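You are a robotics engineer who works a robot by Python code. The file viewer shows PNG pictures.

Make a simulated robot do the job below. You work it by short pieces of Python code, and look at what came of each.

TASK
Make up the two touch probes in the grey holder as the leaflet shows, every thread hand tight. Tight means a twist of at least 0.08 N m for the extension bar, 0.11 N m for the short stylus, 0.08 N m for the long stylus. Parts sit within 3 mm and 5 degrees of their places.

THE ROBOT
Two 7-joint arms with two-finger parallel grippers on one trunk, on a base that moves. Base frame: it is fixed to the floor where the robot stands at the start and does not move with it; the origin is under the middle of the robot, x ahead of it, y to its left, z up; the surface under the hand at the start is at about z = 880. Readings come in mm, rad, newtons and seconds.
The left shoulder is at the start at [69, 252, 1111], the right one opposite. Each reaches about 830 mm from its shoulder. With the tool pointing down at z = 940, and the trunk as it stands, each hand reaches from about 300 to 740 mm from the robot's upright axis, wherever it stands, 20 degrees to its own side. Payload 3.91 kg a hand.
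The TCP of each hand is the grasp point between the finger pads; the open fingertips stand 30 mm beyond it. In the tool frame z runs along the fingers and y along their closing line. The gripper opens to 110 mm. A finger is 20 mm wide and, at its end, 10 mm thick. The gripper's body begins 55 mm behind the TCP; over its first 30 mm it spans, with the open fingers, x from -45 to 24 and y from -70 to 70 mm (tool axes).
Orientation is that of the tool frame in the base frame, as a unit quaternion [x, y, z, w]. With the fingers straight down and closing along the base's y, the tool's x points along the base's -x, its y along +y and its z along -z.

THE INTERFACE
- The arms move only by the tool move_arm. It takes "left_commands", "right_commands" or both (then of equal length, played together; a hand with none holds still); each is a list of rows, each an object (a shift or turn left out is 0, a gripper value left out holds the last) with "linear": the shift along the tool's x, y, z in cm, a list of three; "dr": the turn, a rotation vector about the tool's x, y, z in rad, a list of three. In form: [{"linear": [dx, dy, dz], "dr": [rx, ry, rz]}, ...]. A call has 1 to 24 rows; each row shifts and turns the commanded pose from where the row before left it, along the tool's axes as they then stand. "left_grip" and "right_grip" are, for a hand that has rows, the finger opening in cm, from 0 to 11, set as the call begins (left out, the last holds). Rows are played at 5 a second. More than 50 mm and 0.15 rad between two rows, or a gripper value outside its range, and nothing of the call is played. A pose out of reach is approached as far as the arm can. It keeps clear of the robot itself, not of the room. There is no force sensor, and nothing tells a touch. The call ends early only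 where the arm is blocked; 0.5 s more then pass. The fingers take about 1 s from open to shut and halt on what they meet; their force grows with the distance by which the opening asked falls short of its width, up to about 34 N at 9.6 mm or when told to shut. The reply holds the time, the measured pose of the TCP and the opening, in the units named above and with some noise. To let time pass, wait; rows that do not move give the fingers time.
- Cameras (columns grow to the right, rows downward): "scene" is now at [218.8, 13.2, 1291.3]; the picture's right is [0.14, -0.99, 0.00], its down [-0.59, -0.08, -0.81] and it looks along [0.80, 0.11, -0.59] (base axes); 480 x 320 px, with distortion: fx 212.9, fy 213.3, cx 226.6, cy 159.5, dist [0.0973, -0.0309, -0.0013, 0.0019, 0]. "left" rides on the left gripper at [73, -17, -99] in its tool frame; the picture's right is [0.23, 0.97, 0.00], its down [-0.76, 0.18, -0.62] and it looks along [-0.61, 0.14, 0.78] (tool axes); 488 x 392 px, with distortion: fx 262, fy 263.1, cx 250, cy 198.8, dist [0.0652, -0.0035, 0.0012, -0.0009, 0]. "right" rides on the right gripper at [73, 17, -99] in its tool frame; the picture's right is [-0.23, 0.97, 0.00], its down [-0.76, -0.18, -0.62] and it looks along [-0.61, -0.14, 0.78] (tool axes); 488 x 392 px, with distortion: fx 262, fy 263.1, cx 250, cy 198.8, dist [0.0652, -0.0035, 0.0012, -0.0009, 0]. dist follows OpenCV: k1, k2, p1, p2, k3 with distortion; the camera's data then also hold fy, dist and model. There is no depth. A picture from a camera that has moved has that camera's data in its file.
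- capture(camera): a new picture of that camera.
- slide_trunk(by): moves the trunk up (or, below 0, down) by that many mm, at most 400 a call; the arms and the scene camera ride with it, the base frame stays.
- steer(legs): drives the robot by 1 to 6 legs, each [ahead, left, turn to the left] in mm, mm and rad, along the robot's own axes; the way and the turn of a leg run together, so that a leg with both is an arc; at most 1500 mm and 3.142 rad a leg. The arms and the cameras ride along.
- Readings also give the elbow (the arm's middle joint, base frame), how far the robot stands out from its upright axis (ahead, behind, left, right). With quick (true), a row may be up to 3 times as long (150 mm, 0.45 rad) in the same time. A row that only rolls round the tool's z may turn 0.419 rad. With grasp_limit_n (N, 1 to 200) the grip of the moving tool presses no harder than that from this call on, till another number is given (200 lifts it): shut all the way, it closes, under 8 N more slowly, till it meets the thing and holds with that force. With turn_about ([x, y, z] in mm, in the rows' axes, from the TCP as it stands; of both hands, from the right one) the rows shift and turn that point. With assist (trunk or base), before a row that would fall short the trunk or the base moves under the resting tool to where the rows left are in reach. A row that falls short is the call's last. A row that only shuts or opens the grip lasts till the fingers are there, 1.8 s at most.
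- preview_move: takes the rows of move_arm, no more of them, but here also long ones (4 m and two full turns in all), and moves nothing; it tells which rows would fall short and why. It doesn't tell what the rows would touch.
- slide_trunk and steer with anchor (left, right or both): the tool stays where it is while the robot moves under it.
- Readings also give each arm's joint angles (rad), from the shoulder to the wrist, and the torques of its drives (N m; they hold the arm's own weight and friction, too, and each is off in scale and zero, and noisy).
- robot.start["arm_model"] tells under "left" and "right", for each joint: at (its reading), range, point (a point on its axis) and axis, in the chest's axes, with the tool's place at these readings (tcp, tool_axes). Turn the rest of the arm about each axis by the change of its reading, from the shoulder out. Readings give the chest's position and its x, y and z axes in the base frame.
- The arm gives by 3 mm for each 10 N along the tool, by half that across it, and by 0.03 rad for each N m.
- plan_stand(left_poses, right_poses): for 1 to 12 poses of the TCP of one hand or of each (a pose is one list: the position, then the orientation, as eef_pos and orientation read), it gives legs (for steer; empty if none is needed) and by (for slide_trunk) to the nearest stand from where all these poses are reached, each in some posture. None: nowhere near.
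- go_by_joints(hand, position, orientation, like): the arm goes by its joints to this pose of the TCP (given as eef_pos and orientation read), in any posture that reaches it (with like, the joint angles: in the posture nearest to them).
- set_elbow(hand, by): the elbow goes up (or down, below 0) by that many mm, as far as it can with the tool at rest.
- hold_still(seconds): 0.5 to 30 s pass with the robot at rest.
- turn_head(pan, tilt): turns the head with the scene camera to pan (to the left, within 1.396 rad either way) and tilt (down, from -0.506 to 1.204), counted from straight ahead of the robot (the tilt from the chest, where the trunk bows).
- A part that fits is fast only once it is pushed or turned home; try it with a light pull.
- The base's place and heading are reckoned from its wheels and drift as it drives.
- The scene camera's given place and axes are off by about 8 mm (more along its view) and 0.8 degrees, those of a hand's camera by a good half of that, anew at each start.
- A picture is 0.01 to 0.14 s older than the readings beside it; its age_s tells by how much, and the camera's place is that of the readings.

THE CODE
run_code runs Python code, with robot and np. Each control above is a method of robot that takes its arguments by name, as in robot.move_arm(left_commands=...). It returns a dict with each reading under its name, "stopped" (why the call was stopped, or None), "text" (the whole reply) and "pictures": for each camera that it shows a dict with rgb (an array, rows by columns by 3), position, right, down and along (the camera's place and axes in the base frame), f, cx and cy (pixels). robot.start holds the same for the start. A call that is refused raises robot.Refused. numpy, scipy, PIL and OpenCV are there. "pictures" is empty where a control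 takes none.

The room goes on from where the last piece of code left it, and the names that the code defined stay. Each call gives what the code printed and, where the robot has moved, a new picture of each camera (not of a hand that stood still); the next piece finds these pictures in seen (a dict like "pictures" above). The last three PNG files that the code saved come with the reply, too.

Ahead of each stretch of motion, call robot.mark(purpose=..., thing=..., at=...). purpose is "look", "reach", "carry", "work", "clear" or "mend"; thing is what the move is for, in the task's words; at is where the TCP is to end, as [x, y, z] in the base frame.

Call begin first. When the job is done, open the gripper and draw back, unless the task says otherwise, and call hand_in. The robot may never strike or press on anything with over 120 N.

Request:
begin()

```text
The code runs in /workdir/runs/start0.
t: 0.0
left_eef_pos: [374.8, 216.1, 1210.2]
left_orientation: [-0.001, 1.0, 0.0, 0.0]
left_finger_gap: 110.1
left_joint angles: [2.649, 0.799, -1.332, 1.897, 2.213, -2.011, 1.297]
left_joint torques: [9.04, -1.78, 7.26, -3.7, -0.11, -0.11, 0.13]
left_elbow: [278.5, 469.7, 1254.8]
right_eef_pos: [422.6, -93.3, 1216.3]
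right_orientation: [0.0, 1.0, 0.0, 0.0]
right_finger_gap: 110.1
right_joint angles: [2.545, 0.401, -1.258, 1.609, -1.072, 2.011, -1.747]
right_joint torques: [14.82, 1.45, 5.9, -2.11, 0.23, -0.04, -0.16]
right_elbow: [346.1, -357.4, 1264.4]
trunk travel left (down, up): [-375.0, 139.0]
robot x, y, heading: [-0.2, 1.8, -0.004]
stands out: [468.0, 300.0, 542.0, 428.0]
chest position: [50.5, -0.1, 1120.4]
chest axes: [[0.8749, 0.0, -0.4843], [0.0, 1.0, 0.0], [0.4843, 0.0, 0.8749]]
head pan, tilt: [0.138, 0.634]
at 0 s; pictures: scene, right, left
```

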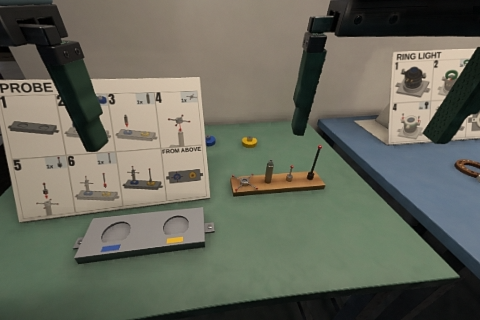

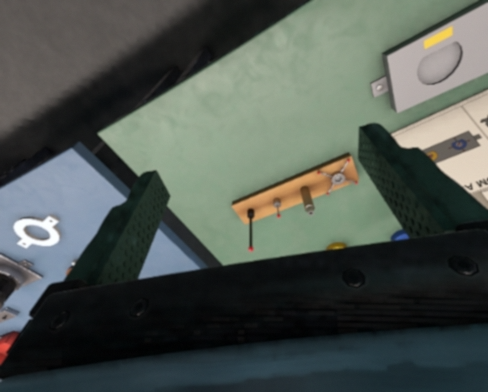

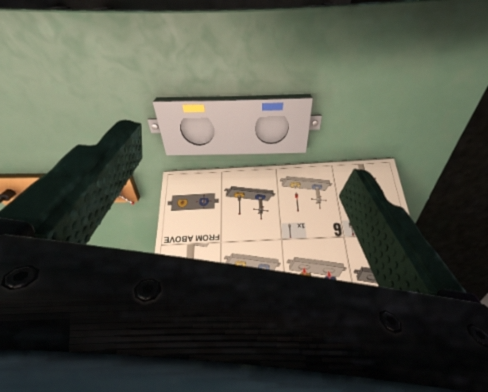

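```python
import json, cv2
from PIL import Image
s=robot.start
for k,v in s.items():
    if k not in('pictures','text'): print(k, v)
for c,p in s['pictures'].items():
    print(c,{k:v for k,v in p.items() if k!='rgb'})
def save(rgb,name,box=None,sc=3):
    im=Image.fromarray(np.asarray(rgb).astype(np.uint8))
    if box: im=im.crop(box)
    im=im.resize((int(im.width*sc),int(im.height*sc)),Image.BICUBIC); im.save(name)
save(s['pictures']['scene']['rgb'],'a.png',(0,60,240,270),5)
save(s['pictures']['scene']['rgb'],'b.png',(190,110,350,210),7)
save(s['pictures']['left']['rgb'],'c.png',(130,80,420,290),4)
```

```text
stopped None
t 0.0
left_eef_pos [374.8, 216.1, 1210.2]
left_orientation [-0.001, 1.0, 0.0, 0.0]
left_finger_gap 110.1
left_joint angles [2.649, 0.799, -1.332, 1.897, 2.213, -2.011, 1.297]
left_joint torques [9.04, -1.78, 7.26, -3.7, -0.11, -0.11, 0.13]
left_elbow [278.5, 469.7, 1254.8]
right_eef_pos [422.6, -93.3, 1216.3]
right_orientation [0.0, 1.0, 0.0, 0.0]
right_finger_gap 110.1
right_joint angles [2.545, 0.401, -1.258, 1.609, -1.072, 2.011, -1.747]
right_joint torques [14.82, 1.45, 5.9, -2.11, 0.23, -0.04, -0.16]
right_elbow [346.1, -357.4, 1264.4]
trunk travel left (down, up) [-375.0, 139.0]
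robot x, y, heading [-0.2, 1.8, -0.004]
stands out [468.0, 300.0, 542.0, 428.0]
chest position [50.5, -0.1, 1120.4]
chest axes [[0.8749, 0.0, -0.4843], [0.0, 1.0, 0.0], [0.4843, 0.0, 0.8749]]
head pan, tilt [0.138, 0.634]
arm_model {'left': {'at': [2.64871, 0.80006, -1.33099, 1.89647, 2.21325, -2.0101, 1.29748], 'range': [[-1.15192, 2.96706], [-0.40143, 2.56563], [-2.56563, 2.56563], [0.03491, 2.51327], [-2.86234, 2.86234], [-2.00713, 2.00713], [-3.00197, 3.00197]], 'point': [[20.0, 182.0, 0.0], [20.0, 252.0, 0.0], [52.9, 323.6, 61.3], [133.3, 470.5, 226.0], [144.7, 398.8, 298.8], [146.5, 216.9, 401.5], [173.2, 216.8, 353.4]], 'axis': [[0.0, -1.0, 0.0], [-0.881, 0.0, 0.4732], [-0.3296, -0.7174, -0.6137], [0.9364, -0.1655, -0.3095], [-0.0087, 0.8706, -0.4918], [-0.842, -0.2717, -0.4661], [-0.4846, 0.0008, 0.8748]], 'slides': [False, False, False, False, False, False, False], 'tcp': [238.6, 216.7, 235.3], 'tool_axes': [[-0.8748, -0.0018, -0.4846], [-0.0012, 1.0, -0.0016], [0.4846, -0.0008, -0.8748]]}, 'right': {'at': [2.54556, 0.4016, -1.25838, 1.60919, -1.07163, 2.00992, -1.7476], 'range': [[-1.15192, 2.96706], [-0.40143, 2.56563], [-2.56563, 2.56563], [0.03491, 2.51327], [-2.86234, 2.86234], [-2.00713, 2.00713], [-3.00197, 3.00197]], 'point': [[20.0, -182.0, 0.0], [20.0, -252.0, 0.0], [71.6, -291.0, 76.0], [190.6, -355.8, 267.9], [199.6, -279.0, 335.6], [186.0, -93.0, 429.8], [212.6, -93.0, 381.6]], 'axis': [[0.0, -1.0, 0.0], [0.8275, 0.0, -0.5614], [0.5168, -0.3909, 0.7617], [-0.8549, -0.283, 0.4348], [-0.0654, 0.8902, 0.4508], [-0.8611, 0.1779, -0.4763], [0.4842, 0.001, -0.875]], 'slides': [False, False, False, False, False, False, False], 'tcp': [278.0, -92.8, 263.5], 'tool_axes': [[-0.875, 0.002, -0.4842], [0.0013, 1.0, 0.0019], [0.4842, 0.001, -0.875]]}}
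scene {'position': array([ 218.8,   13.2, 1291.3]), 'right': array([ 0.1376, -0.9905,  0.    ]), 'down': array([-0.5863, -0.0815, -0.806 ]), 'along': array([ 0.7983,  0.1109, -0.5919]), 'f': 212.9, 'cx': 226.6, 'cy': 159.5, 'fy': 213.3, 'dist': array([ 0.0973, -0.0309, -0.0013,  0.0019,  0.    ]), 'model': 'radial', 'age_s': 0.041}
right {'position': array([ 349.1,  -74.8, 1315.6]), 'right': array([0.2292, 0.9734, 0.0022]), 'down': array([ 0.7609, -0.1806,  0.6231]), 'along': array([ 0.6069, -0.1412, -0.7821]), 'f': 262.0, 'cx': 250.0, 'cy': 198.8, 'fy': 263.1, 'dist': array([ 0.0652, -0.0035,  0.0012, -0.0009,  0.    ]), 'model': 'radial', 'age_s': 0.027}
left {'position': array([ 301.2,  198.8, 1309.2]), 'right': array([-2.285e-01,  9.735e-01, -1.000e-04]), 'down': array([0.7611, 0.1787, 0.6236]), 'along': array([ 0.6071,  0.1425, -0.7818]), 'f': 262.0, 'cx': 250.0, 'cy': 198.8, 'fy': 263.1, 'dist': array([ 0.0652, -0.0035,  0.0012, -0.0009,  0.    ]), 'model': 'radial', 'age_s': 0.032}
at 0 s; pictures: a.png, b.png, c.png
```

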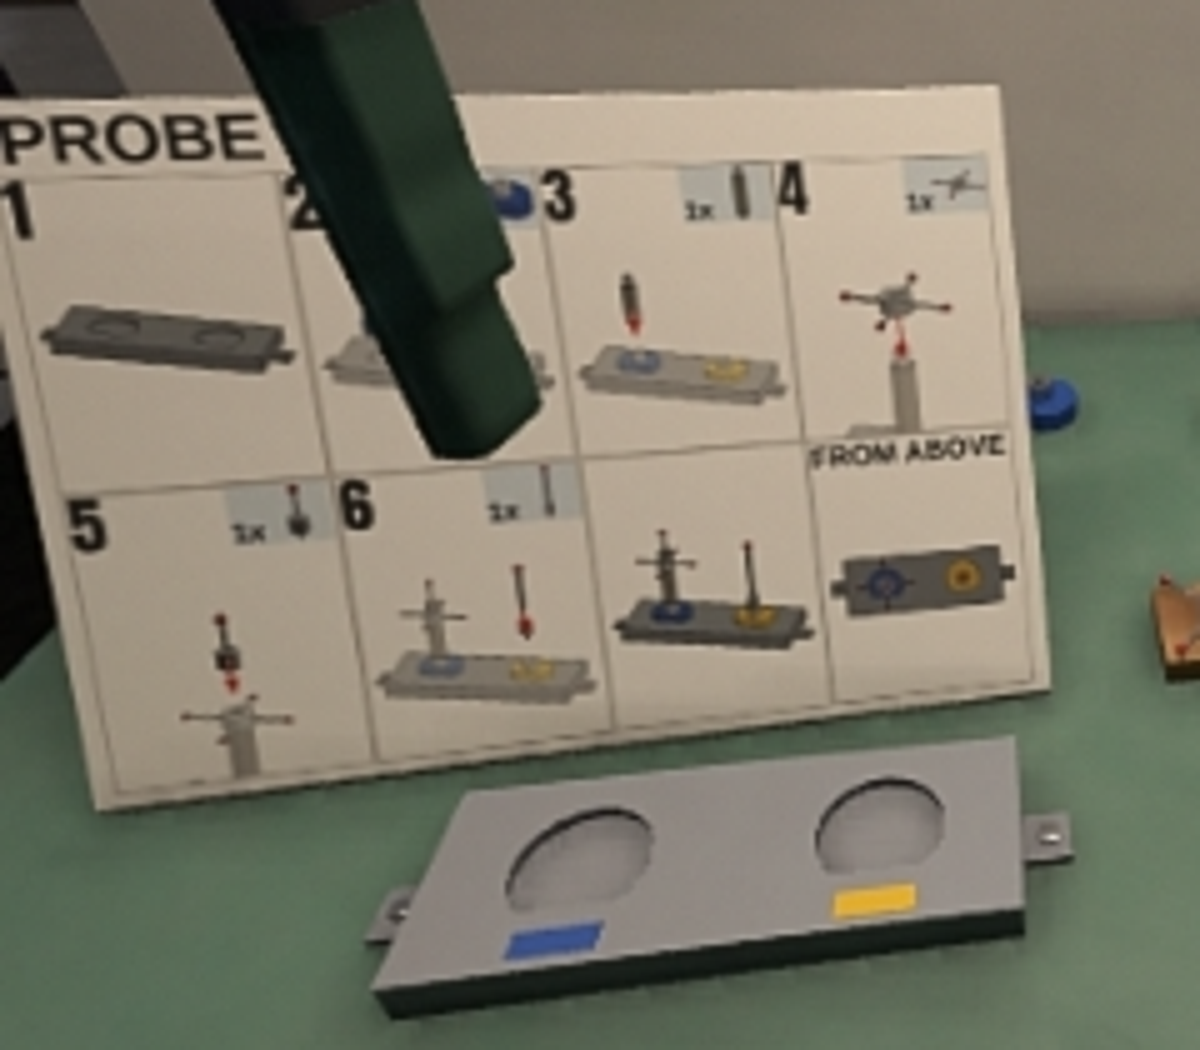

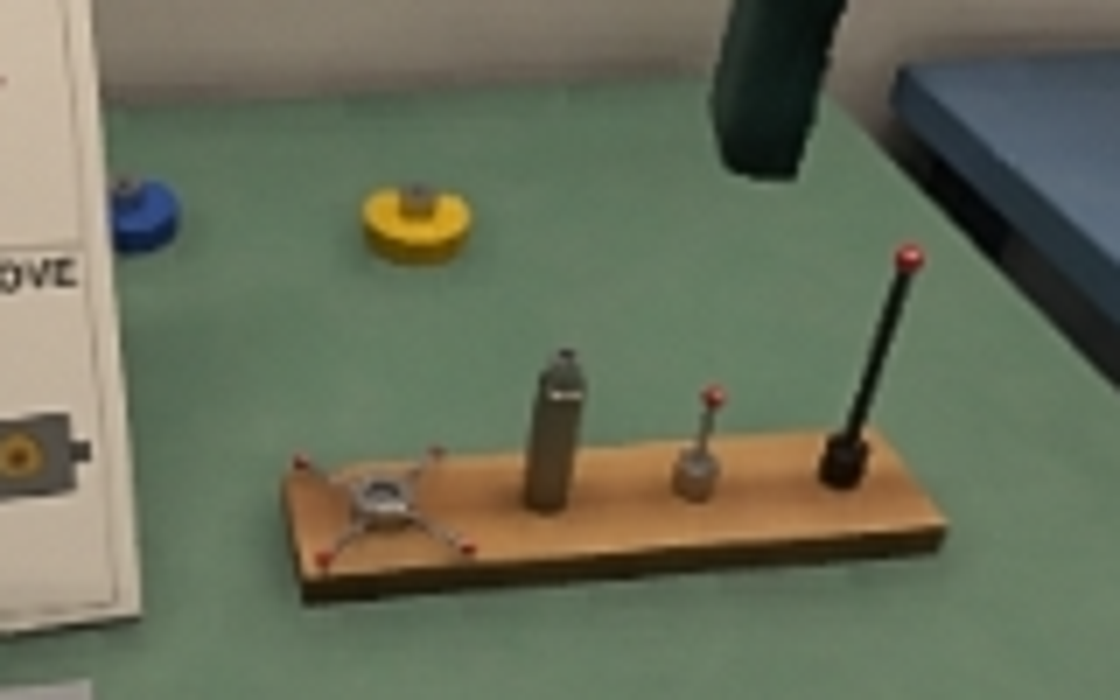

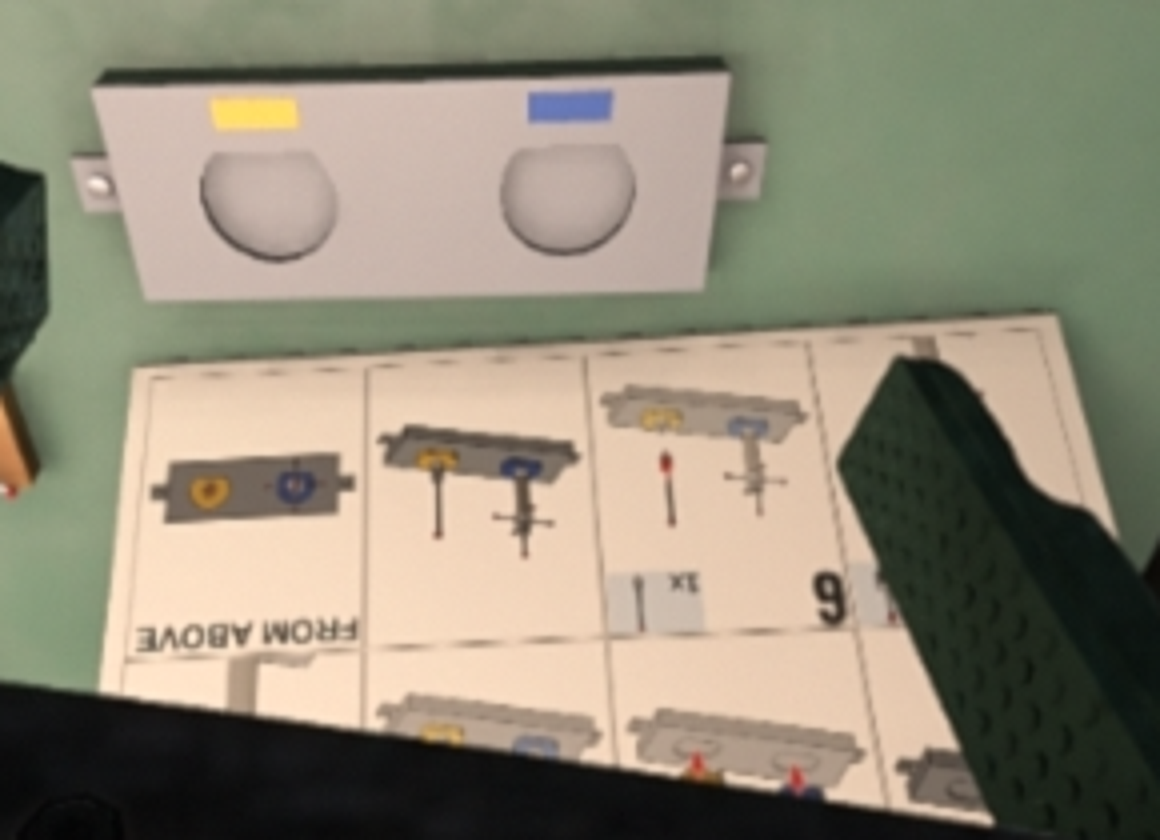

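```python
from scipy.spatial.transform import Rotation as Rot
def ray(p,u,v):
    K=np.array([[p['f'],0,p['cx']],[0,p['fy'],p['cy']],[0,0,1.]])
    x,y=cv2.undistortPointsIter(np.array([[[u,v]]],float),K,np.array(p['dist'],float),None,None,(3,50,1e-9)).ravel()
    d=x*np.array(p['right'])+y*np.array(p['down'])+np.array(p['along'])
    return np.array(p['position'],float),d/np.linalg.norm(d)
def onz(p,u,v,z):
    o,d=ray(p,u,v); return o+d*(z-o[2])/d[2]
def proj(p,P):
    P=np.atleast_2d(np.array(P,float))-np.array(p['position'])
    Q=np.stack([P@p['right'],P@p['down'],P@p['along']],1)
    K=np.array([[p['f'],0,p['cx']],[0,p['fy'],p['cy']],[0,0,1.]])
    return cv2.projectPoints(Q,np.zeros(3),np.zeros(3),K,np.array(p['dist'],float))[0].reshape(-1,2)
def tri(obs):
    A=np.zeros((3,3));b=np.zeros(3)
    rs=[ray(*o) for o in obs]
    for o,d in rs:
        M=np.eye(3)-np.outer(d,d);A+=M;b+=M@o
    X=np.linalg.solve(A,b)
    return X,[round(float(np.linalg.norm(np.cross(X-o,d))),1) for o,d in rs]
np.set_printoptions(precision=1,suppress=True,linewidth=150)
P0=s['pictures']; S=P0['scene'];L=P0['left'];R=P0['right']
for n,u,v,z in [('yellow',249.5,141,895),('blue',209,140.5,895),('star',244.5,181,905),('bar',268,182,895),('short',289.5,180,895),('long',310.5,179,895),('holeB',116,232,897),('holeY',176,226,897),('leafBL',19,222,880),('leafBR',210,198,880),('tablecorner',459,278,880),('tablefar',310,120,880)]:
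    print(n,onz(S,u,v,z))
for n,u,v,z in [('holeY',197.5,130,897),('holeB',272,129,897),('leafBL',394,159,880),('leafBR',163,172,880)]:
    print(n,onz(L,u,v,z))
print(tri([(S,116,232),(L,272,129)]),tri([(S,176,226),(L,197.5,130)]))
print('leaf top right on z',[onz(S,200,77,z) for z in (1000,1050,1100,1130)])
save(R['rgb'],'a.png',(210,120,420,270),6)
save(R['rgb'],'b.png',(350,0,488,190),6)
```

```text
yellow [874.3  22.1 895. ]
blue [858.  165.5 895. ]
star [649.8  24.4 905. ]
bar [665.9 -39.1 895. ]
short [682.6 -97.3 895. ]
long [ 695.1 -154.   895. ]
holeB [464.4 281.8 897. ]
holeY [493.4 162.7 897. ]
leafBL [475.2 518.2 880. ]
leafBR [599.4 109.9 880. ]
tablecorner [ 477.2 -367.2  880. ]
tablefar [1102.9 -222.1  880. ]
holeY [499.8 156.2 897. ]
holeB [469.6 275.8 897. ]
leafBL [483.  513.5 880. ]
leafBR [608.7  99.1 880. ]
(array([462.7, 275.3, 905.6]), [3.5, 3.5]) (array([491.7, 158.6, 905.7]), [3.8, 3.8])
leaf top right on z [array([1245.5,  283.1, 1000. ]), array([1069.3,  236.8, 1050. ]), array([ 893. ,  190.5, 1100. ]), array([ 787.3,  162.7, 1130. ])]
at 0 s; pictures: a.png, b.png
```

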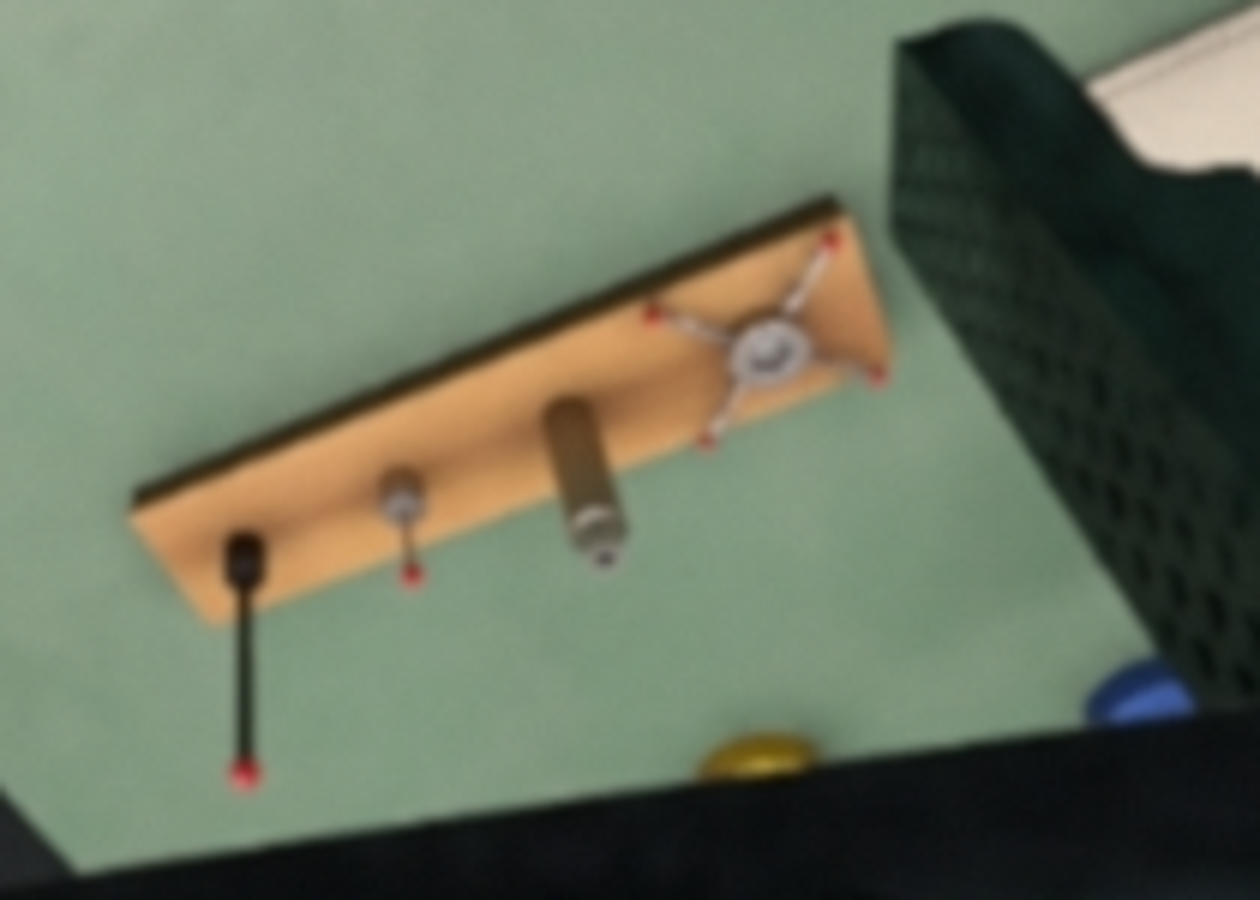

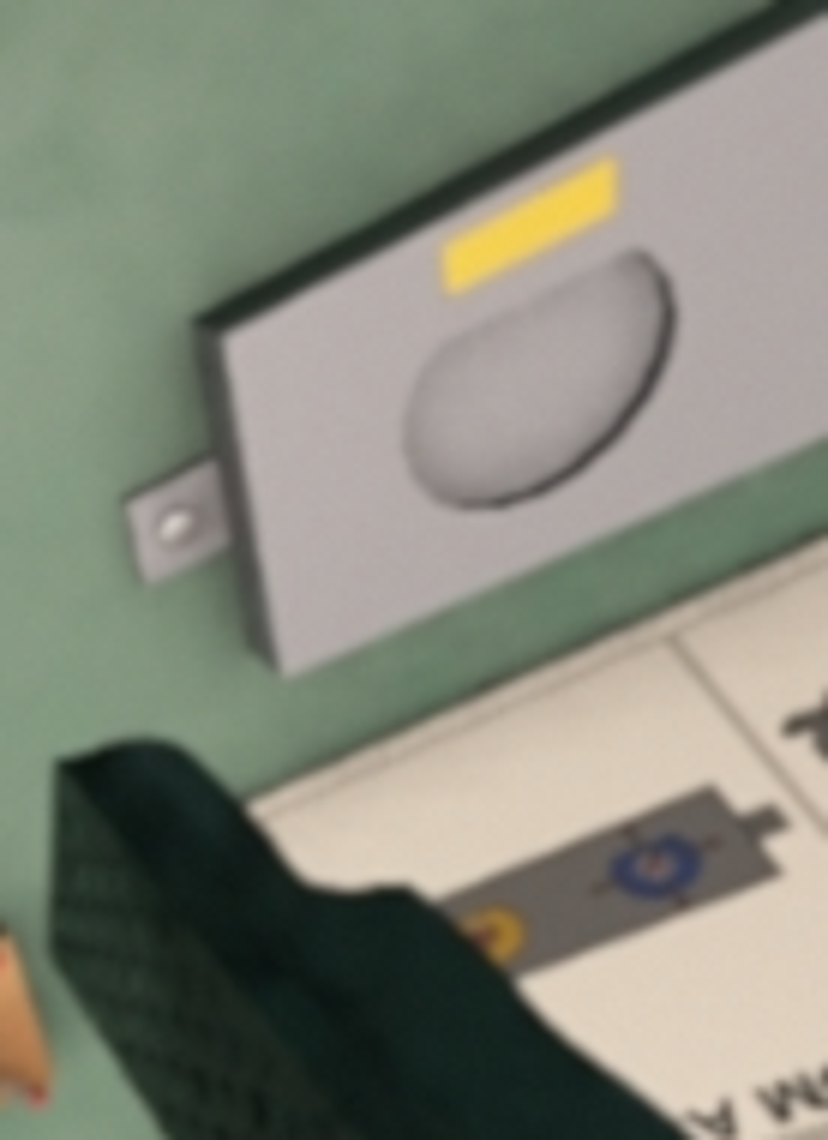

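```python
def cap(c,n=6):
    ps=[robot.capture(camera=c)['pictures'][c] for i in range(n)]
    p=dict(ps[-1]); p['rgb']=np.mean([q['rgb'].astype(float) for q in ps],0)
    for k in('position','right','down','along'): p[k]=np.mean([q[k] for q in ps],0)
    return p
S=cap('scene',10);L=cap('left',8);R=cap('right',8)
S0,L0,R0=S,L,R
def savel(rgb,name,box=None,sc=3,gain=1.0):
    a=np.clip(np.asarray(rgb,float)*gain,0,255).astype(np.float32)
    if box: a=a[box[1]:box[3],box[0]:box[2]]
    a=cv2.resize(a,None,fx=sc,fy=sc,interpolation=cv2.INTER_LANCZOS4)
    Image.fromarray(np.clip(a,0,255).astype(np.uint8)).save(name)
savel(S['rgb'],'a.png',(95,80,215,160),10,1.3)
savel(S['rgb'],'b.png',(5,145,215,225),7,1.3)
savel(L['rgb'],'c.png',(155,165,355,275),7)
for u,v in [(459,278),(300,296),(150,313),(0,195),(310,120),(210,124)]: print(u,v,onz(S,u,v,880))
q=[0,1,0,0]
print(robot.plan_stand(right_poses=[[874,22,920]+q,[858,165,920]+q,[495,160,920]+q,[465,280,920]+q]))
print(robot.plan_stand(right_poses=[[874,22,920]+q,[858,165,920]+q]))
print(robot.plan_stand(left_poses=[[874,22,920]+q,[858,165,920]+q]))
```

```text
459 278 [ 477.2 -367.2  880. ]
300 296 [401.2 -87.6 880. ]
150 313 [342.8 155.5 880. ]
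0 195 [543.6 637.5 880. ]
310 120 [1102.9 -222.1  880. ]
210 124 [1013.  194.  880.]
{'stopped': None, 'text': 'legs: [[225.0, 75.0, 0.0], [0.0, 0.0, 0.524]]\nby: 0.0', 'legs': [[225.0, 75.0, 0.0], [0.0, 0.0, 0.524]], 'by': 0.0, 'pictures': {}}
{'stopped': None, 'text': 'legs: [[225.0, 150.0, 0.0], [0.0, 0.0, 0.524]]\nby: 0.0', 'legs': [[225.0, 150.0, 0.0], [0.0, 0.0, 0.524]], 'by': 0.0, 'pictures': {}}
{'stopped': None, 'text': 'legs: [[225.0, -150.0, 0.0], [0.0, 0.0, -0.262]]\nby: 0.0', 'legs': [[225.0, -150.0, 0.0], [0.0, 0.0, -0.262]], 'by': 0.0, 'pictures': {}}
at 0 s; pictures: scene, a.png, b.png, c.png
```

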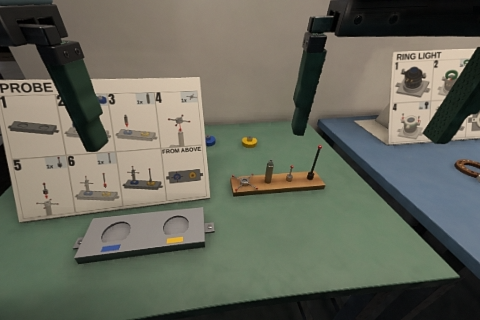

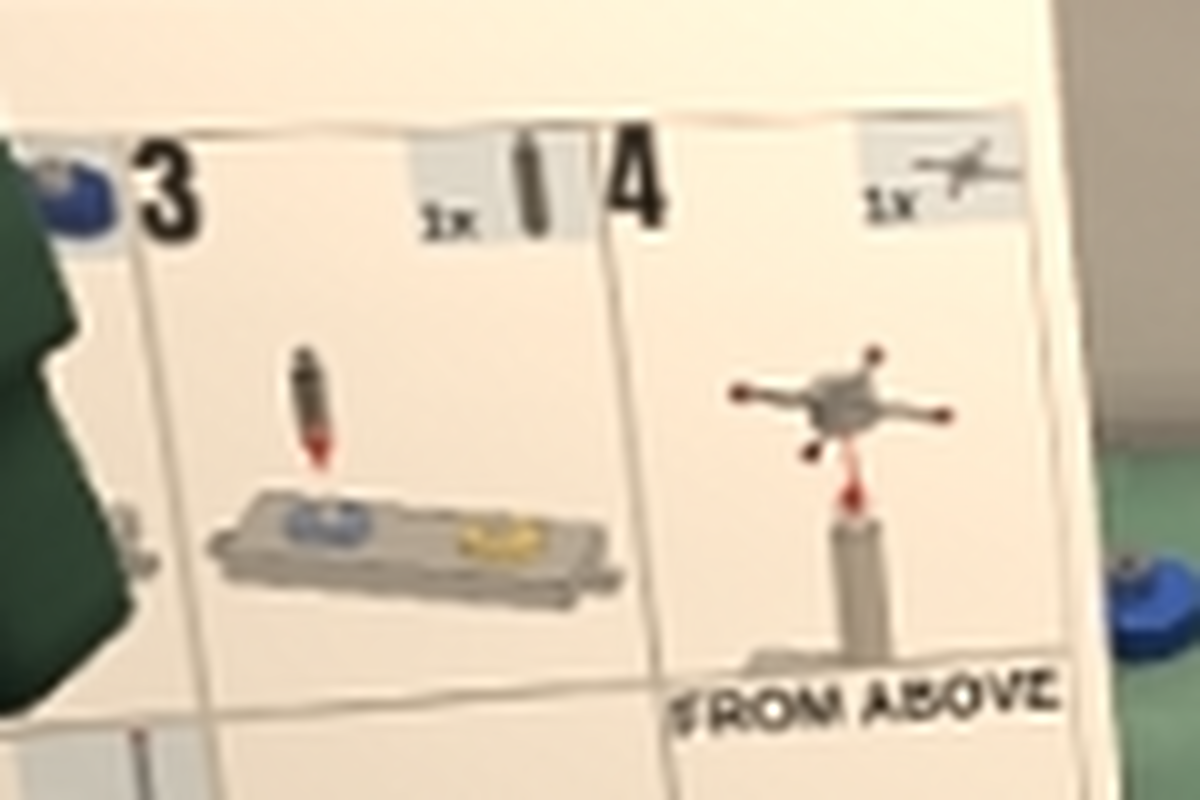

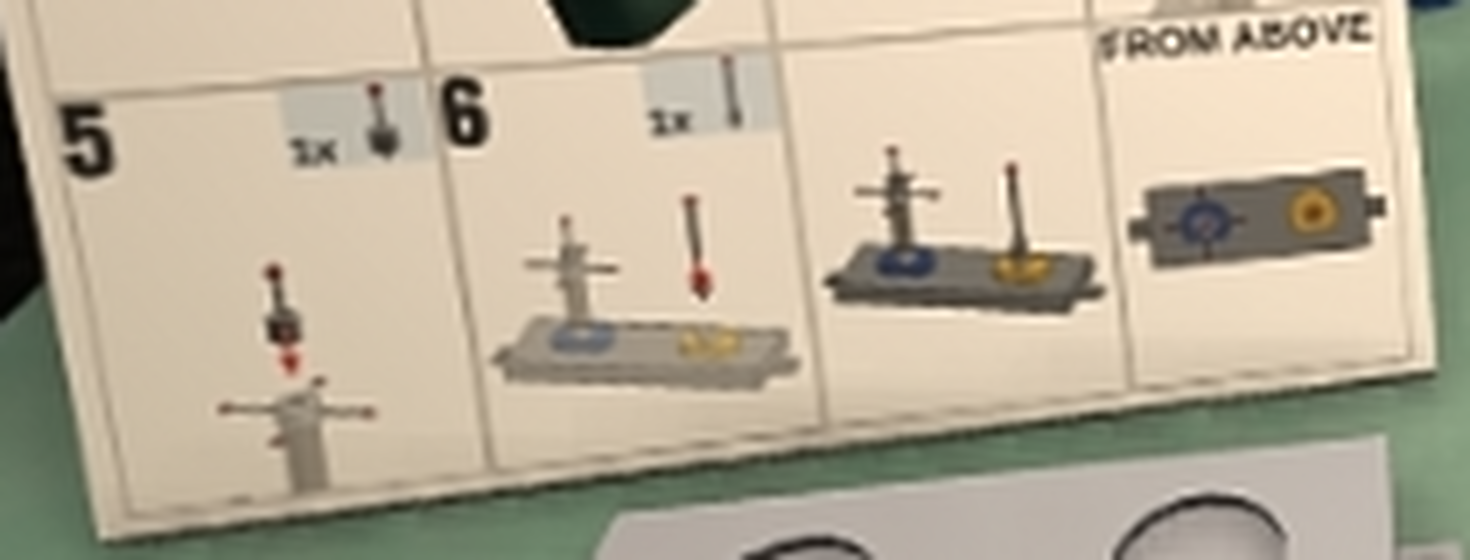

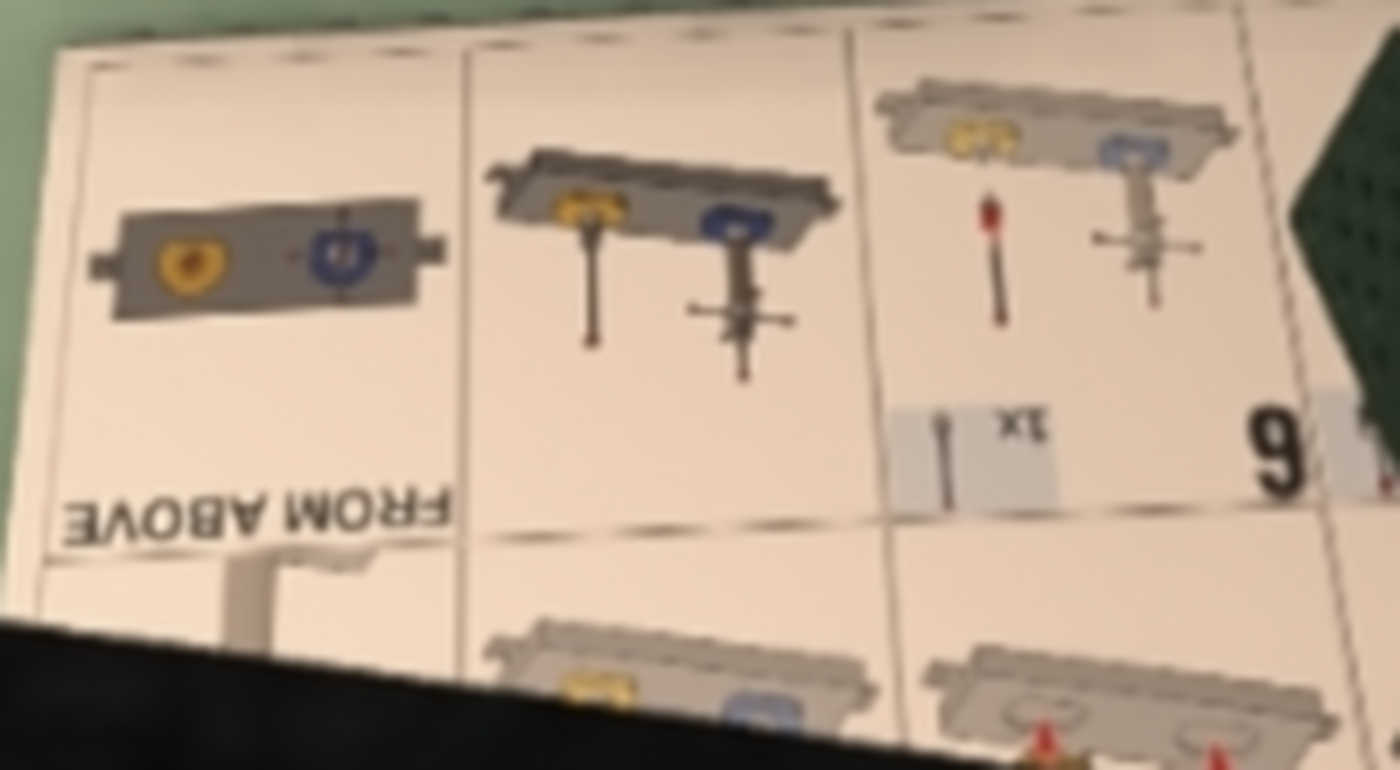

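```python
print(tri([(S0,161.5,148.5),(L0,221.5,241)]))
print(tri([(S0,210,198),(L0,163,172)]),tri([(S0,19,222),(L0,394,159)]))
robot.mark(purpose="look",thing="table edge and the room for the base",at=[422.6,-93.3,1216.3])
r=robot.turn_head(pan=0.138,tilt=1.2)
print(r['text'])
Sd=cap('scene',5)
savel(Sd['rgb'],'a.png',None,2.5,1.8)
```

```text
(array([ 630.7,  228.7, 1006.7]), [3.3, 3.3])
(array([591.4, 105.2, 895.9]), [5.1, 5.1]) (array([476.6, 511.2, 884.9]), [4.4, 4.4])
t: 1.3
left_eef_pos: [374.8, 216.1, 1210.2]
left_orientation: [-0.001, 1.0, 0.0, 0.0]
left_finger_gap: 110.1
left_joint angles: [2.649, 0.799, -1.332, 1.897, 2.213, -2.011, 1.297]
left_joint torques: [8.9, -1.75, 7.22, -3.52, -0.11, -0.09, 0.15]
left_elbow: [278.5, 469.7, 1254.8]
right_eef_pos: [422.6, -93.3, 1216.3]
right_orientation: [0.0, 1.0, 0.0, 0.0]
right_finger_gap: 110.1
right_joint angles: [2.545, 0.401, -1.258, 1.609, -1.072, 2.011, -1.747]
right_joint torques: [15.37, 1.15, 5.56, -2.62, 0.28, 0.02, -0.09]
right_elbow: [346.1, -357.4, 1264.4]
trunk travel left (down, up): [-375.0, 139.0]
robot x, y, heading: [-0.2, 1.8, -0.004]
stands out: [468.0, 300.0, 542.0, 428.0]
chest position: [50.5, -0.1, 1120.4]
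chest axes: [[0.8749, 0.0, -0.4843], [0.0, 1.0, 0.0], [0.4843, 0.0, 0.8749]]
head pan, tilt: [0.138, 1.021]
cut short: leg 1
at 1 s; pictures: scene, a.png
```

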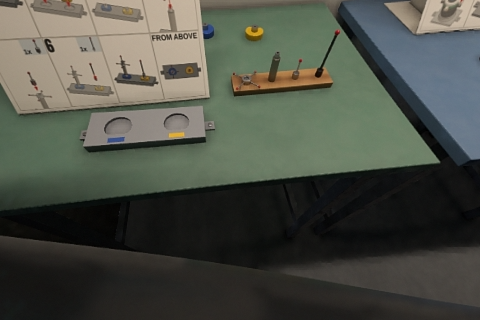

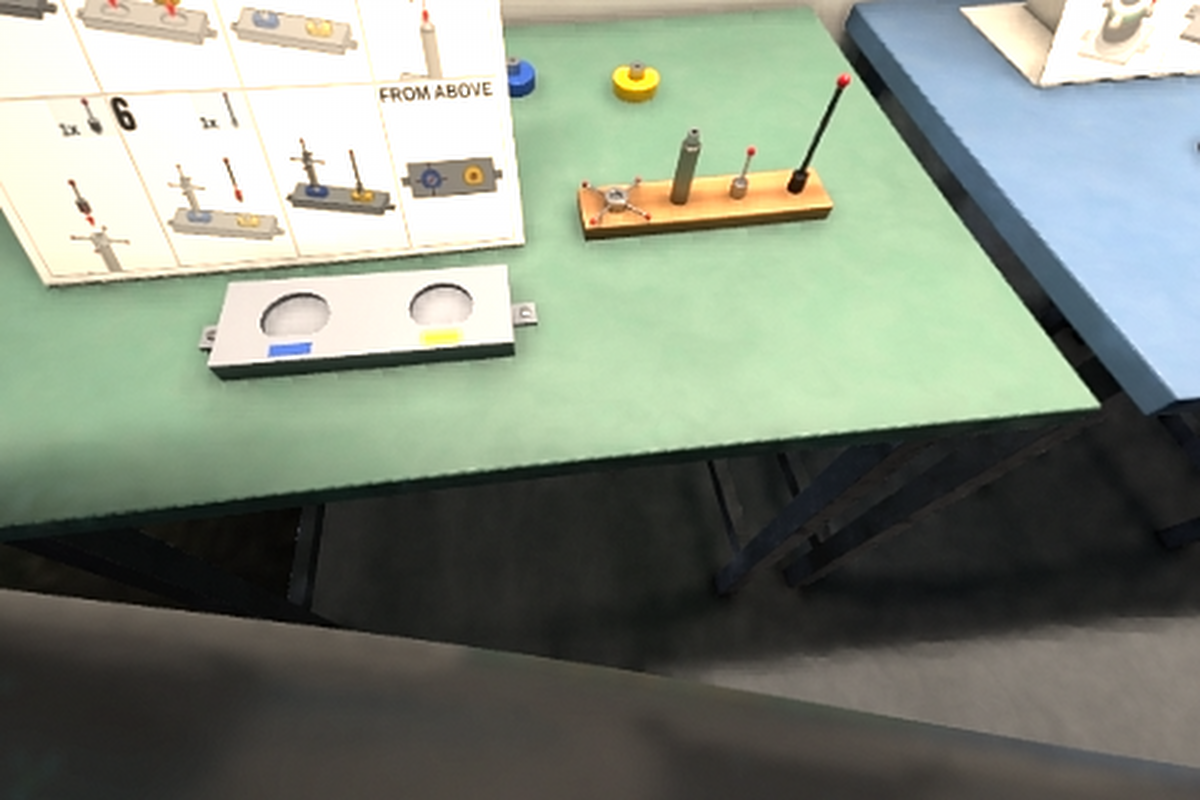

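```python
print(Sd['position'],Sd['along'])
for n,u,v in [('rfoot',289,238),('rfoot2',317,234),('rback',284,185),('lfoot',120,245),('lback',126,203),('bluefoot',466,219)]: print(n,onz(Sd,u,v,0))
for u,v in[(440,163),(0,210),(220,187)]: print(onz(Sd,u,v,880))
# leaflet plane
A=np.array([483,512,880.]);B=np.array([604,104,880.]);C=np.array([630.7,228.7,1000])
n=np.cross(B-A,C-A);n/=np.linalg.norm(n);print(n*100)
def onplane(p,u,v,P,n):
    o,d=ray(p,u,v);return o+d*((P-o)@n)/(d@n)
print(onplane(S0,200,77,A,n),onplane(S0,100,78,A,n))
AM=s['arm_model']
def fk(h,q,chest=None,full=False):
    m=AM[h];T=np.eye(4);pts=[]
    for i in range(7):
        pts.append((T@np.r_[m['point'][i],1])[:3])
        a=np.array(m['axis'][i]);a=a/np.linalg.norm(a);Rm=Rot.from_rotvec(a*(q[i]-m['at'][i])).as_matrix();p=np.array(m['point'][i])
        E=np.eye(4);E[:3,:3]=Rm;E[:3,3]=p-Rm@p;T=T@E
    tcp=(T@np.r_[m['tcp'],1])[:3];Rt=T[:3,:3]@np.array(m['tool_axes']).T
    cp,ca=chest
    ca=np.array(ca).T
    return np.array(cp)+ca@tcp,ca@Rt,[np.array(cp)+ca@p for p in pts]
ch=(s['chest position'],s['chest axes'])
print(fk('right',s['right_joint angles'],ch))
for dz in (0,):
  for x in (740,780,820,860):
    r=robot.preview_move(right_commands=[{'linear':[-(x-422.6)/10,(22+93.3)/10,29.0]}]);print(x,r['text'])
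```

```text
[ 197.    10.2 1258. ] [ 0.5  0.1 -0.9]
rfoot [ 500.4 -297.8    0. ]
rfoot2 [ 545.8 -450.6    0. ]
rback [ 820.5 -274.     0. ]
lfoot [340.9 615.4   0. ]
lback [570.1 676.9   0. ]
bluefoot [  756.7 -1253.      0. ]
[ 474.4 -367.3  880. ]
[271.  414.9 880. ]
[362.9  46.1 880. ]
[-85.4 -25.3  45.3]
[ 731.9  148.1 1145.7] [ 671.4  356.7 1148.2]
(array([ 421.3,  -92.9, 1216.2]), array([[-1.,  0., -0.],
       [ 0.,  1.,  0.],
       [ 0.,  0., -1.]]), [array([  68. , -182.1, 1110.7]), array([  68. , -252.1, 1110.7]), array([ 150. , -291. , 1152.2]), array([ 347.1, -355.7, 1262.4]), array([ 387.8, -278.9, 1317.2]), array([ 421.4,  -92.9, 1406.2]), array([ 421.4,  -92.9, 1351.2])])
740 right hand would fall short: row 1 (row 1: the arm would meet the robot's body; short by 116.0 mm and 0.0 rad; no clear posture reaches the last pose from here; it does with the base 200.0 mm ahead and 0.0 to the left; with assist the robot looks for a place from which the rows are in reach)
780 right hand would fall short: row 1 (row 1: the arm is stretched; short by 162.0 mm and 0.0 rad; no clear posture reaches the last pose from here; it does with the base 200.0 mm ahead and 0.0 to the left; with assist the robot looks for a place from which the rows are in reach)
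820 right hand would fall short: row 1 (row 1: the arm is stretched; short by 206.0 mm and 0.0 rad; no clear posture reaches the last pose from here; it does with the base 300.0 mm ahead and 0.0 to the left; with assist the robot looks for a place from which the rows are in reach)
860 right hand would fall short: row 1 (row 1: the arm is stretched; short by 247.0 mm and 0.0 rad; no clear posture reaches the last pose from here; it does with the base 300.0 mm ahead and 0.0 to the left; with assist the robot looks for a place from which the rows are in reach)
at 1 s; pictures: scene
```

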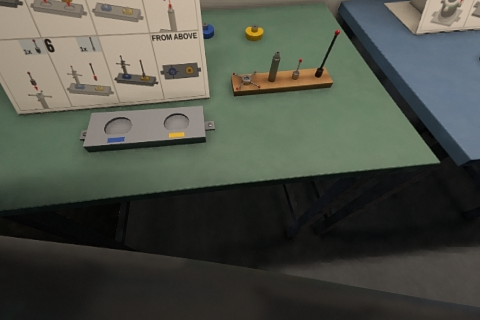

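```python
def rp(x,y): return (210+x/6-0.5,120+y/6-0.5)
def sp(x,y): return (190+x/7-0.5,110+y/7-0.5)
for n,a,b in [('longtip',(909,258),(245,772)),('longbase',(843,475),(245,548)),('shorttip',(714,397),(412,573)),('shortbase',(695,488),(400,482)),('bartop',(567,355),(603,557)),('barbase',(546,502),(566,413)),('star',(383,494),(770,353)),('s1',(300,463),(878,376)),('s2',(436,452),(706,440)),('s3',(468,549),(654,315)),('s4',(324,559),(830,240)),('rackFL',(303,581),(846,211)),('rackFR',(947,524),(130,515))]:
    print(n,tri([(S0,*sp(*a)),(R0,*rp(*b))]))
# probe the body: tool down near the trunk
for z in (900,1000):
  for x in (150,200,250,300):
    r=robot.preview_move(right_commands=[{'linear':[-(x-422.6)/10,(-20+93.3)/10,(1216.3-z)/10]}]);print(x,z,r['text'][:150])
```

```text
longtip (array([ 723., -161.,  984.]), [0.5, 0.5])
longbase (array([ 721. , -160.4,  879.3]), [0.2, 0.2])
shorttip (array([704.4, -99.6, 926.3]), [0.2, 0.2])
shortbase (array([701.9, -99.6, 881.1]), [0.1, 0.1])
bartop (array([686.8, -39.7, 953.4]), [0.5, 0.5])
barbase (array([685.4, -39.5, 880.6]), [0.1, 0.1])
star (array([667.9,  25.8, 892. ]), [0.1, 0.1])
s1 (array([691.6,  61.9, 883.9]), [0.0, 0.0])
s2 (array([704.7,   5.7, 885.2]), [0.3, 0.3])
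s3 (array([649.5,  -8.5, 884.6]), [0.4, 0.4])
s4 (array([633.1,  45.8, 887.2]), [0.0, 0.0])
rackFL (array([630.4,  53.4, 877. ]), [0.0, 0.0])
rackFR (array([ 698.9, -197.2,  876.5]), [1.3, 1.3])
150 900 right hand would fall short: row 1 (row 1: the arm would meet the robot's body; short by 388.0 mm and 0.0 rad; no clear posture reaches the last pose 
200 900 right hand would fall short: row 1 (row 1: the arm would meet the robot's body; short by 354.0 mm and 0.0 rad; the last pose is in reach with the trun
250 900 every row is in reach
300 900 every row is in reach
150 1000 right hand would fall short: row 1 (row 1: the arm would meet the robot's body; short by 323.0 mm and 0.0 rad; no clear posture reaches the last pose 
200 1000 right hand would fall short: row 1 (row 1: the arm would meet the robot's body; short by 285.0 mm and 0.0 rad; no clear posture reaches the last pose 
250 1000 right hand would fall short: row 1 (row 1: the arm would meet the robot's body; short by 249.0 mm and 0.0 rad; the last pose is in reach with the trun
300 1000 every row is in reach
at 1 s; pictures: scene
```

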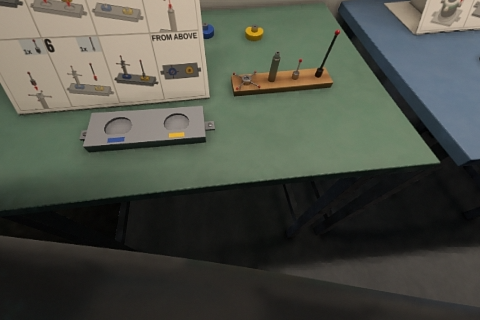

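```python
def Rz(a): return Rot.from_rotvec([0,0,a]).as_matrix()
RD=np.diag([-1.,1,-1])
def down(psi): return Rz(psi)@RD
def state(n=1):
    rs=[robot.capture(camera='scene') for i in range(n)]
    return rs
r=robot.capture(camera='scene');print(r.keys())
def pose(r,h): return np.array(r[h+'_eef_pos'],float),Rot.from_quat(r[h+'_orientation']).as_matrix()
def row(p0,R0,p1,R1):
    return {'linear':[float(x) for x in R0.T@(np.array(p1)-p0)/10],'dr':[float(x) for x in Rot.from_matrix(R0.T@R1).as_rotvec()]}
def rows_from(p,Rm,ps):
    out=[]
    for p1,R1 in ps:
        p1=np.array(p1,float);out.append(row(p,Rm,p1,R1));p,Rm=p1,R1
    return out
p,Rm=pose(s,'right')
def test(st,seq):
    x,y,h=st
    ps=[(Rz(-h)@(np.array(P,float)-[x,y,0]),down(a-h)) for P,a in seq]
    return robot.preview_move(right_commands=rows_from(p,Rm,ps))['text']
for st in [(140,60,.3),(170,65,.33),(185,70,.4),(170,90,.45),(200,70,.35),(160,120,.5)]:
    print(st,'edge',round(371-st[0]*.969-st[1]*.249))
    print('  Y',test(st,[((874,22,1020),.25),((874,22,915),.25)])[:170])
    print('  B',test(st,[((850,60,1020),.4),((858,165,980),.4),((858,165,915),.4)])[:170])
    print('  pY',test(st,[((600,100,1080),.25),((495,160,1050),.25),((495,160,930),.25)])[:170])
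    print('  pB',test(st,[((600,100,1080),.25),((465,278,1100),.25),((465,278,930),.25)])[:170])
```

```text
dict_keys(['stopped', 'text', 'taken', 'pictures'])
(140, 60, 0.3) edge 220
  Y every row is in reach
  B right hand would fall short: row 2, 3 (row 2: joint 7 at its end (1 is at the shoulder); short by 48.0 mm and 0.0 rad; no clear posture reaches the last pose from here; i
  pY every row is in reach
  pB right hand would fall short: row 2, 3 (row 2: the arm would meet the other arm; short by 8.0 mm and 0.0 rad; another posture of the arm reaches the last pose; with assist
(170, 65, 0.33) edge 190
  Y every row is in reach
  B every row is in reach
  pY every row is in reach
  pB every row is in reach
(185, 70, 0.4) edge 174
  Y every row is in reach
  B every row is in reach
  pY every row is in reach
  pB every row is in reach
(170, 90, 0.45) edge 184
  Y every row is in reach
  B every row is in reach
  pY every row is in reach
  pB every row is in reach
(200, 70, 0.35) edge 160
  Y every row is in reach
  B every row is in reach
  pY every row is in reach
  pB every row is in reach
(160, 120, 0.5) edge 186
  Y every row is in reach
  B every row is in reach
  pY every row is in reach
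  pB every row is in reach
at 1 s; pictures: scene
```

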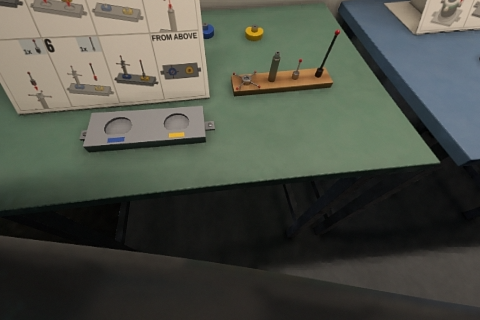

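```python
robot.mark(purpose="reach",thing="stand for the probe discs and the grey holder",at=[604,125,1216])
r=robot.steer(legs=[[184.8,34.7,0.354]])
print(r['text'])
r=robot.turn_head(pan=-0.15,tilt=0.8)
print(r['text'])
last=r
S1=cap('scene',8);L1=cap('left',6);R1=cap('right',6)
savel(S1['rgb'],'a.png',None,3,1.1)
```

```text
t: 3.4
left_eef_pos: [450.8, 400.1, 1210.7]
left_orientation: [-0.179, 0.984, 0.0, 0.0]
left_finger_gap: 110.1
left_joint angles: [2.649, 0.799, -1.332, 1.897, 2.213, -2.011, 1.297]
left_joint torques: [9.06, -1.97, 7.27, -3.68, -0.12, -0.08, 0.13]
left_elbow: [274.7, 602.4, 1254.2]
right_eef_pos: [604.1, 127.1, 1216.5]
right_orientation: [-0.177, 0.984, 0.0, 0.0]
right_finger_gap: 110.1
right_joint angles: [2.545, 0.401, -1.258, 1.609, -1.072, 2.011, -1.747]
right_joint torques: [15.25, 1.1, 6.07, -1.88, 0.25, -0.07, -0.12]
right_elbow: [625.4, -144.7, 1260.5]
trunk travel left (down, up): [-375.0, 139.0]
robot x, y, heading: [178.6, 68.4, 0.358]
stands out: [468.0, 300.0, 542.0, 429.0]
chest position: [224.8, 84.8, 1118.7]
chest axes: [[0.8197, 0.3062, -0.484], [-0.3499, 0.9368, 0.0001], [0.4534, 0.1692, 0.8751]]
head pan, tilt: [0.138, 1.021]
t: 4.6
left_eef_pos: [451.3, 400.5, 1210.5]
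left_orientation: [-0.179, 0.984, 0.0, 0.0]
left_finger_gap: 110.1
left_joint angles: [2.649, 0.799, -1.332, 1.897, 2.213, -2.011, 1.297]
left_joint torques: [8.99, -2.0, 7.24, -3.57, -0.11, -0.09, 0.15]
left_elbow: [274.7, 602.4, 1254.2]
right_eef_pos: [604.6, 127.6, 1216.3]
right_orientation: [-0.177, 0.984, 0.0, 0.0]
right_finger_gap: 110.1
right_joint angles: [2.545, 0.401, -1.258, 1.609, -1.072, 2.011, -1.747]
right_joint torques: [14.73, 1.14, 5.45, -2.28, 0.27, -0.06, -0.15]
right_elbow: [625.4, -144.7, 1260.5]
trunk travel left (down, up): [-375.0, 139.0]
robot x, y, heading: [178.8, 68.6, 0.358]
stands out: [468.0, 300.0, 542.0, 428.0]
chest position: [225.3, 85.2, 1118.6]
chest axes: [[0.8196, 0.3062, -0.4843], [-0.35, 0.9368, 0.0], [0.4537, 0.1695, 0.8749]]
head pan, tilt: [-0.152, 0.801]
at 5 s; pictures: scene, right, left, a.png
```

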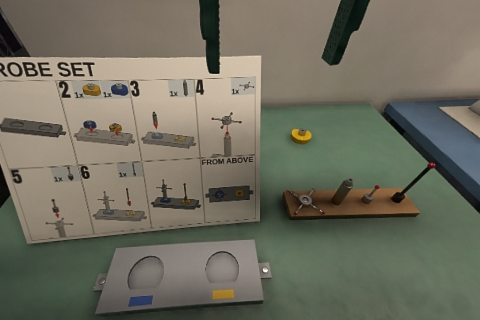

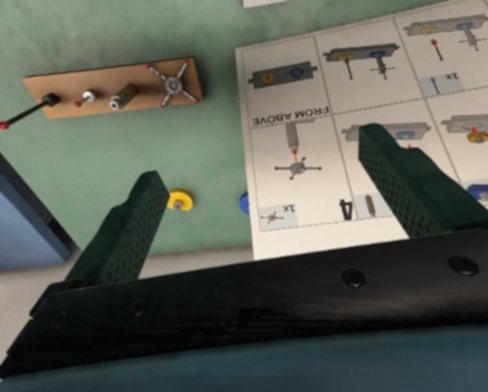

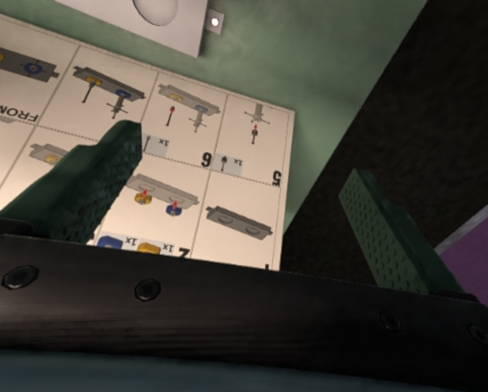

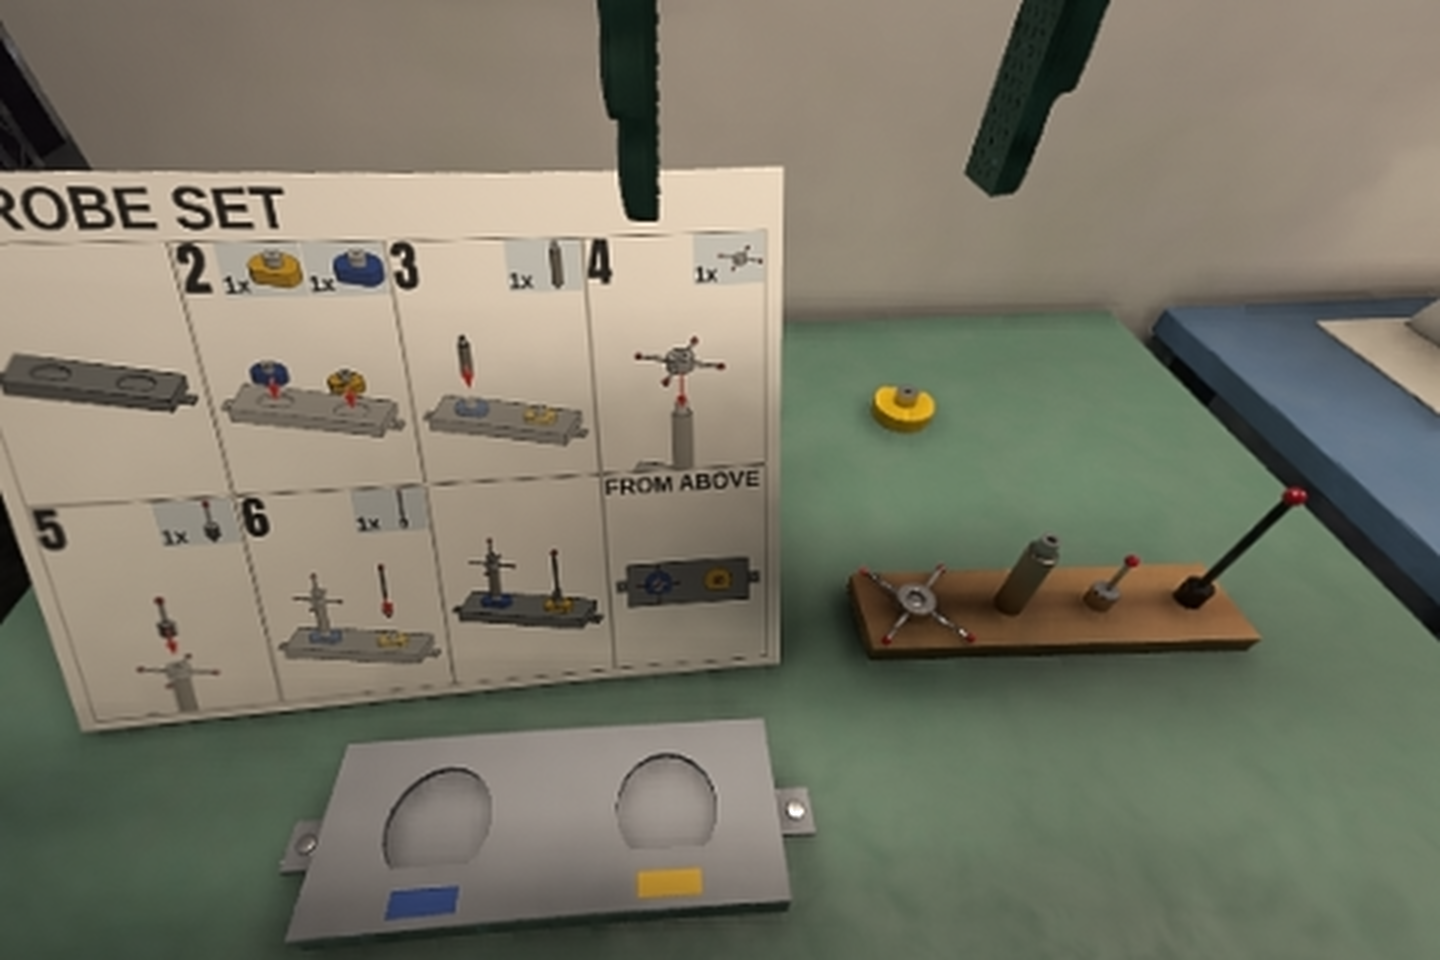

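```python
savel(S1['rgb'],'a.png',(55,75,260,160),7,1.25)
savel(R1['rgb'],'b.png',(150,170,270,240),10,1.1)
savel(R1['rgb'],'c.png',(0,40,215,140),7,1.1)
print(tri([(S1,302,132),(R1,179.5,204)]))
print(onz(S1,301,135,895),onz(R1,180,200,895),onz(R1,252,203,895))
print('leaf corners',tri([(S1,260,221),(R1,236,48)]),tri([(S1,261,56),(R1,252.5,262)]))
```

```text
(array([907.4,  14.6, 880.9]), [0.6, 0.6])
[874.4  22.3 895. ] [884.3  18.8 895. ] [873.8 166.3 895. ]
leaf corners (array([604. , 106.6, 873.4]), [0.7, 0.7]) (array([ 760.6,  149.9, 1134.3]), [0.3, 0.3])
at 5 s; pictures: a.png, b.png, c.png
```

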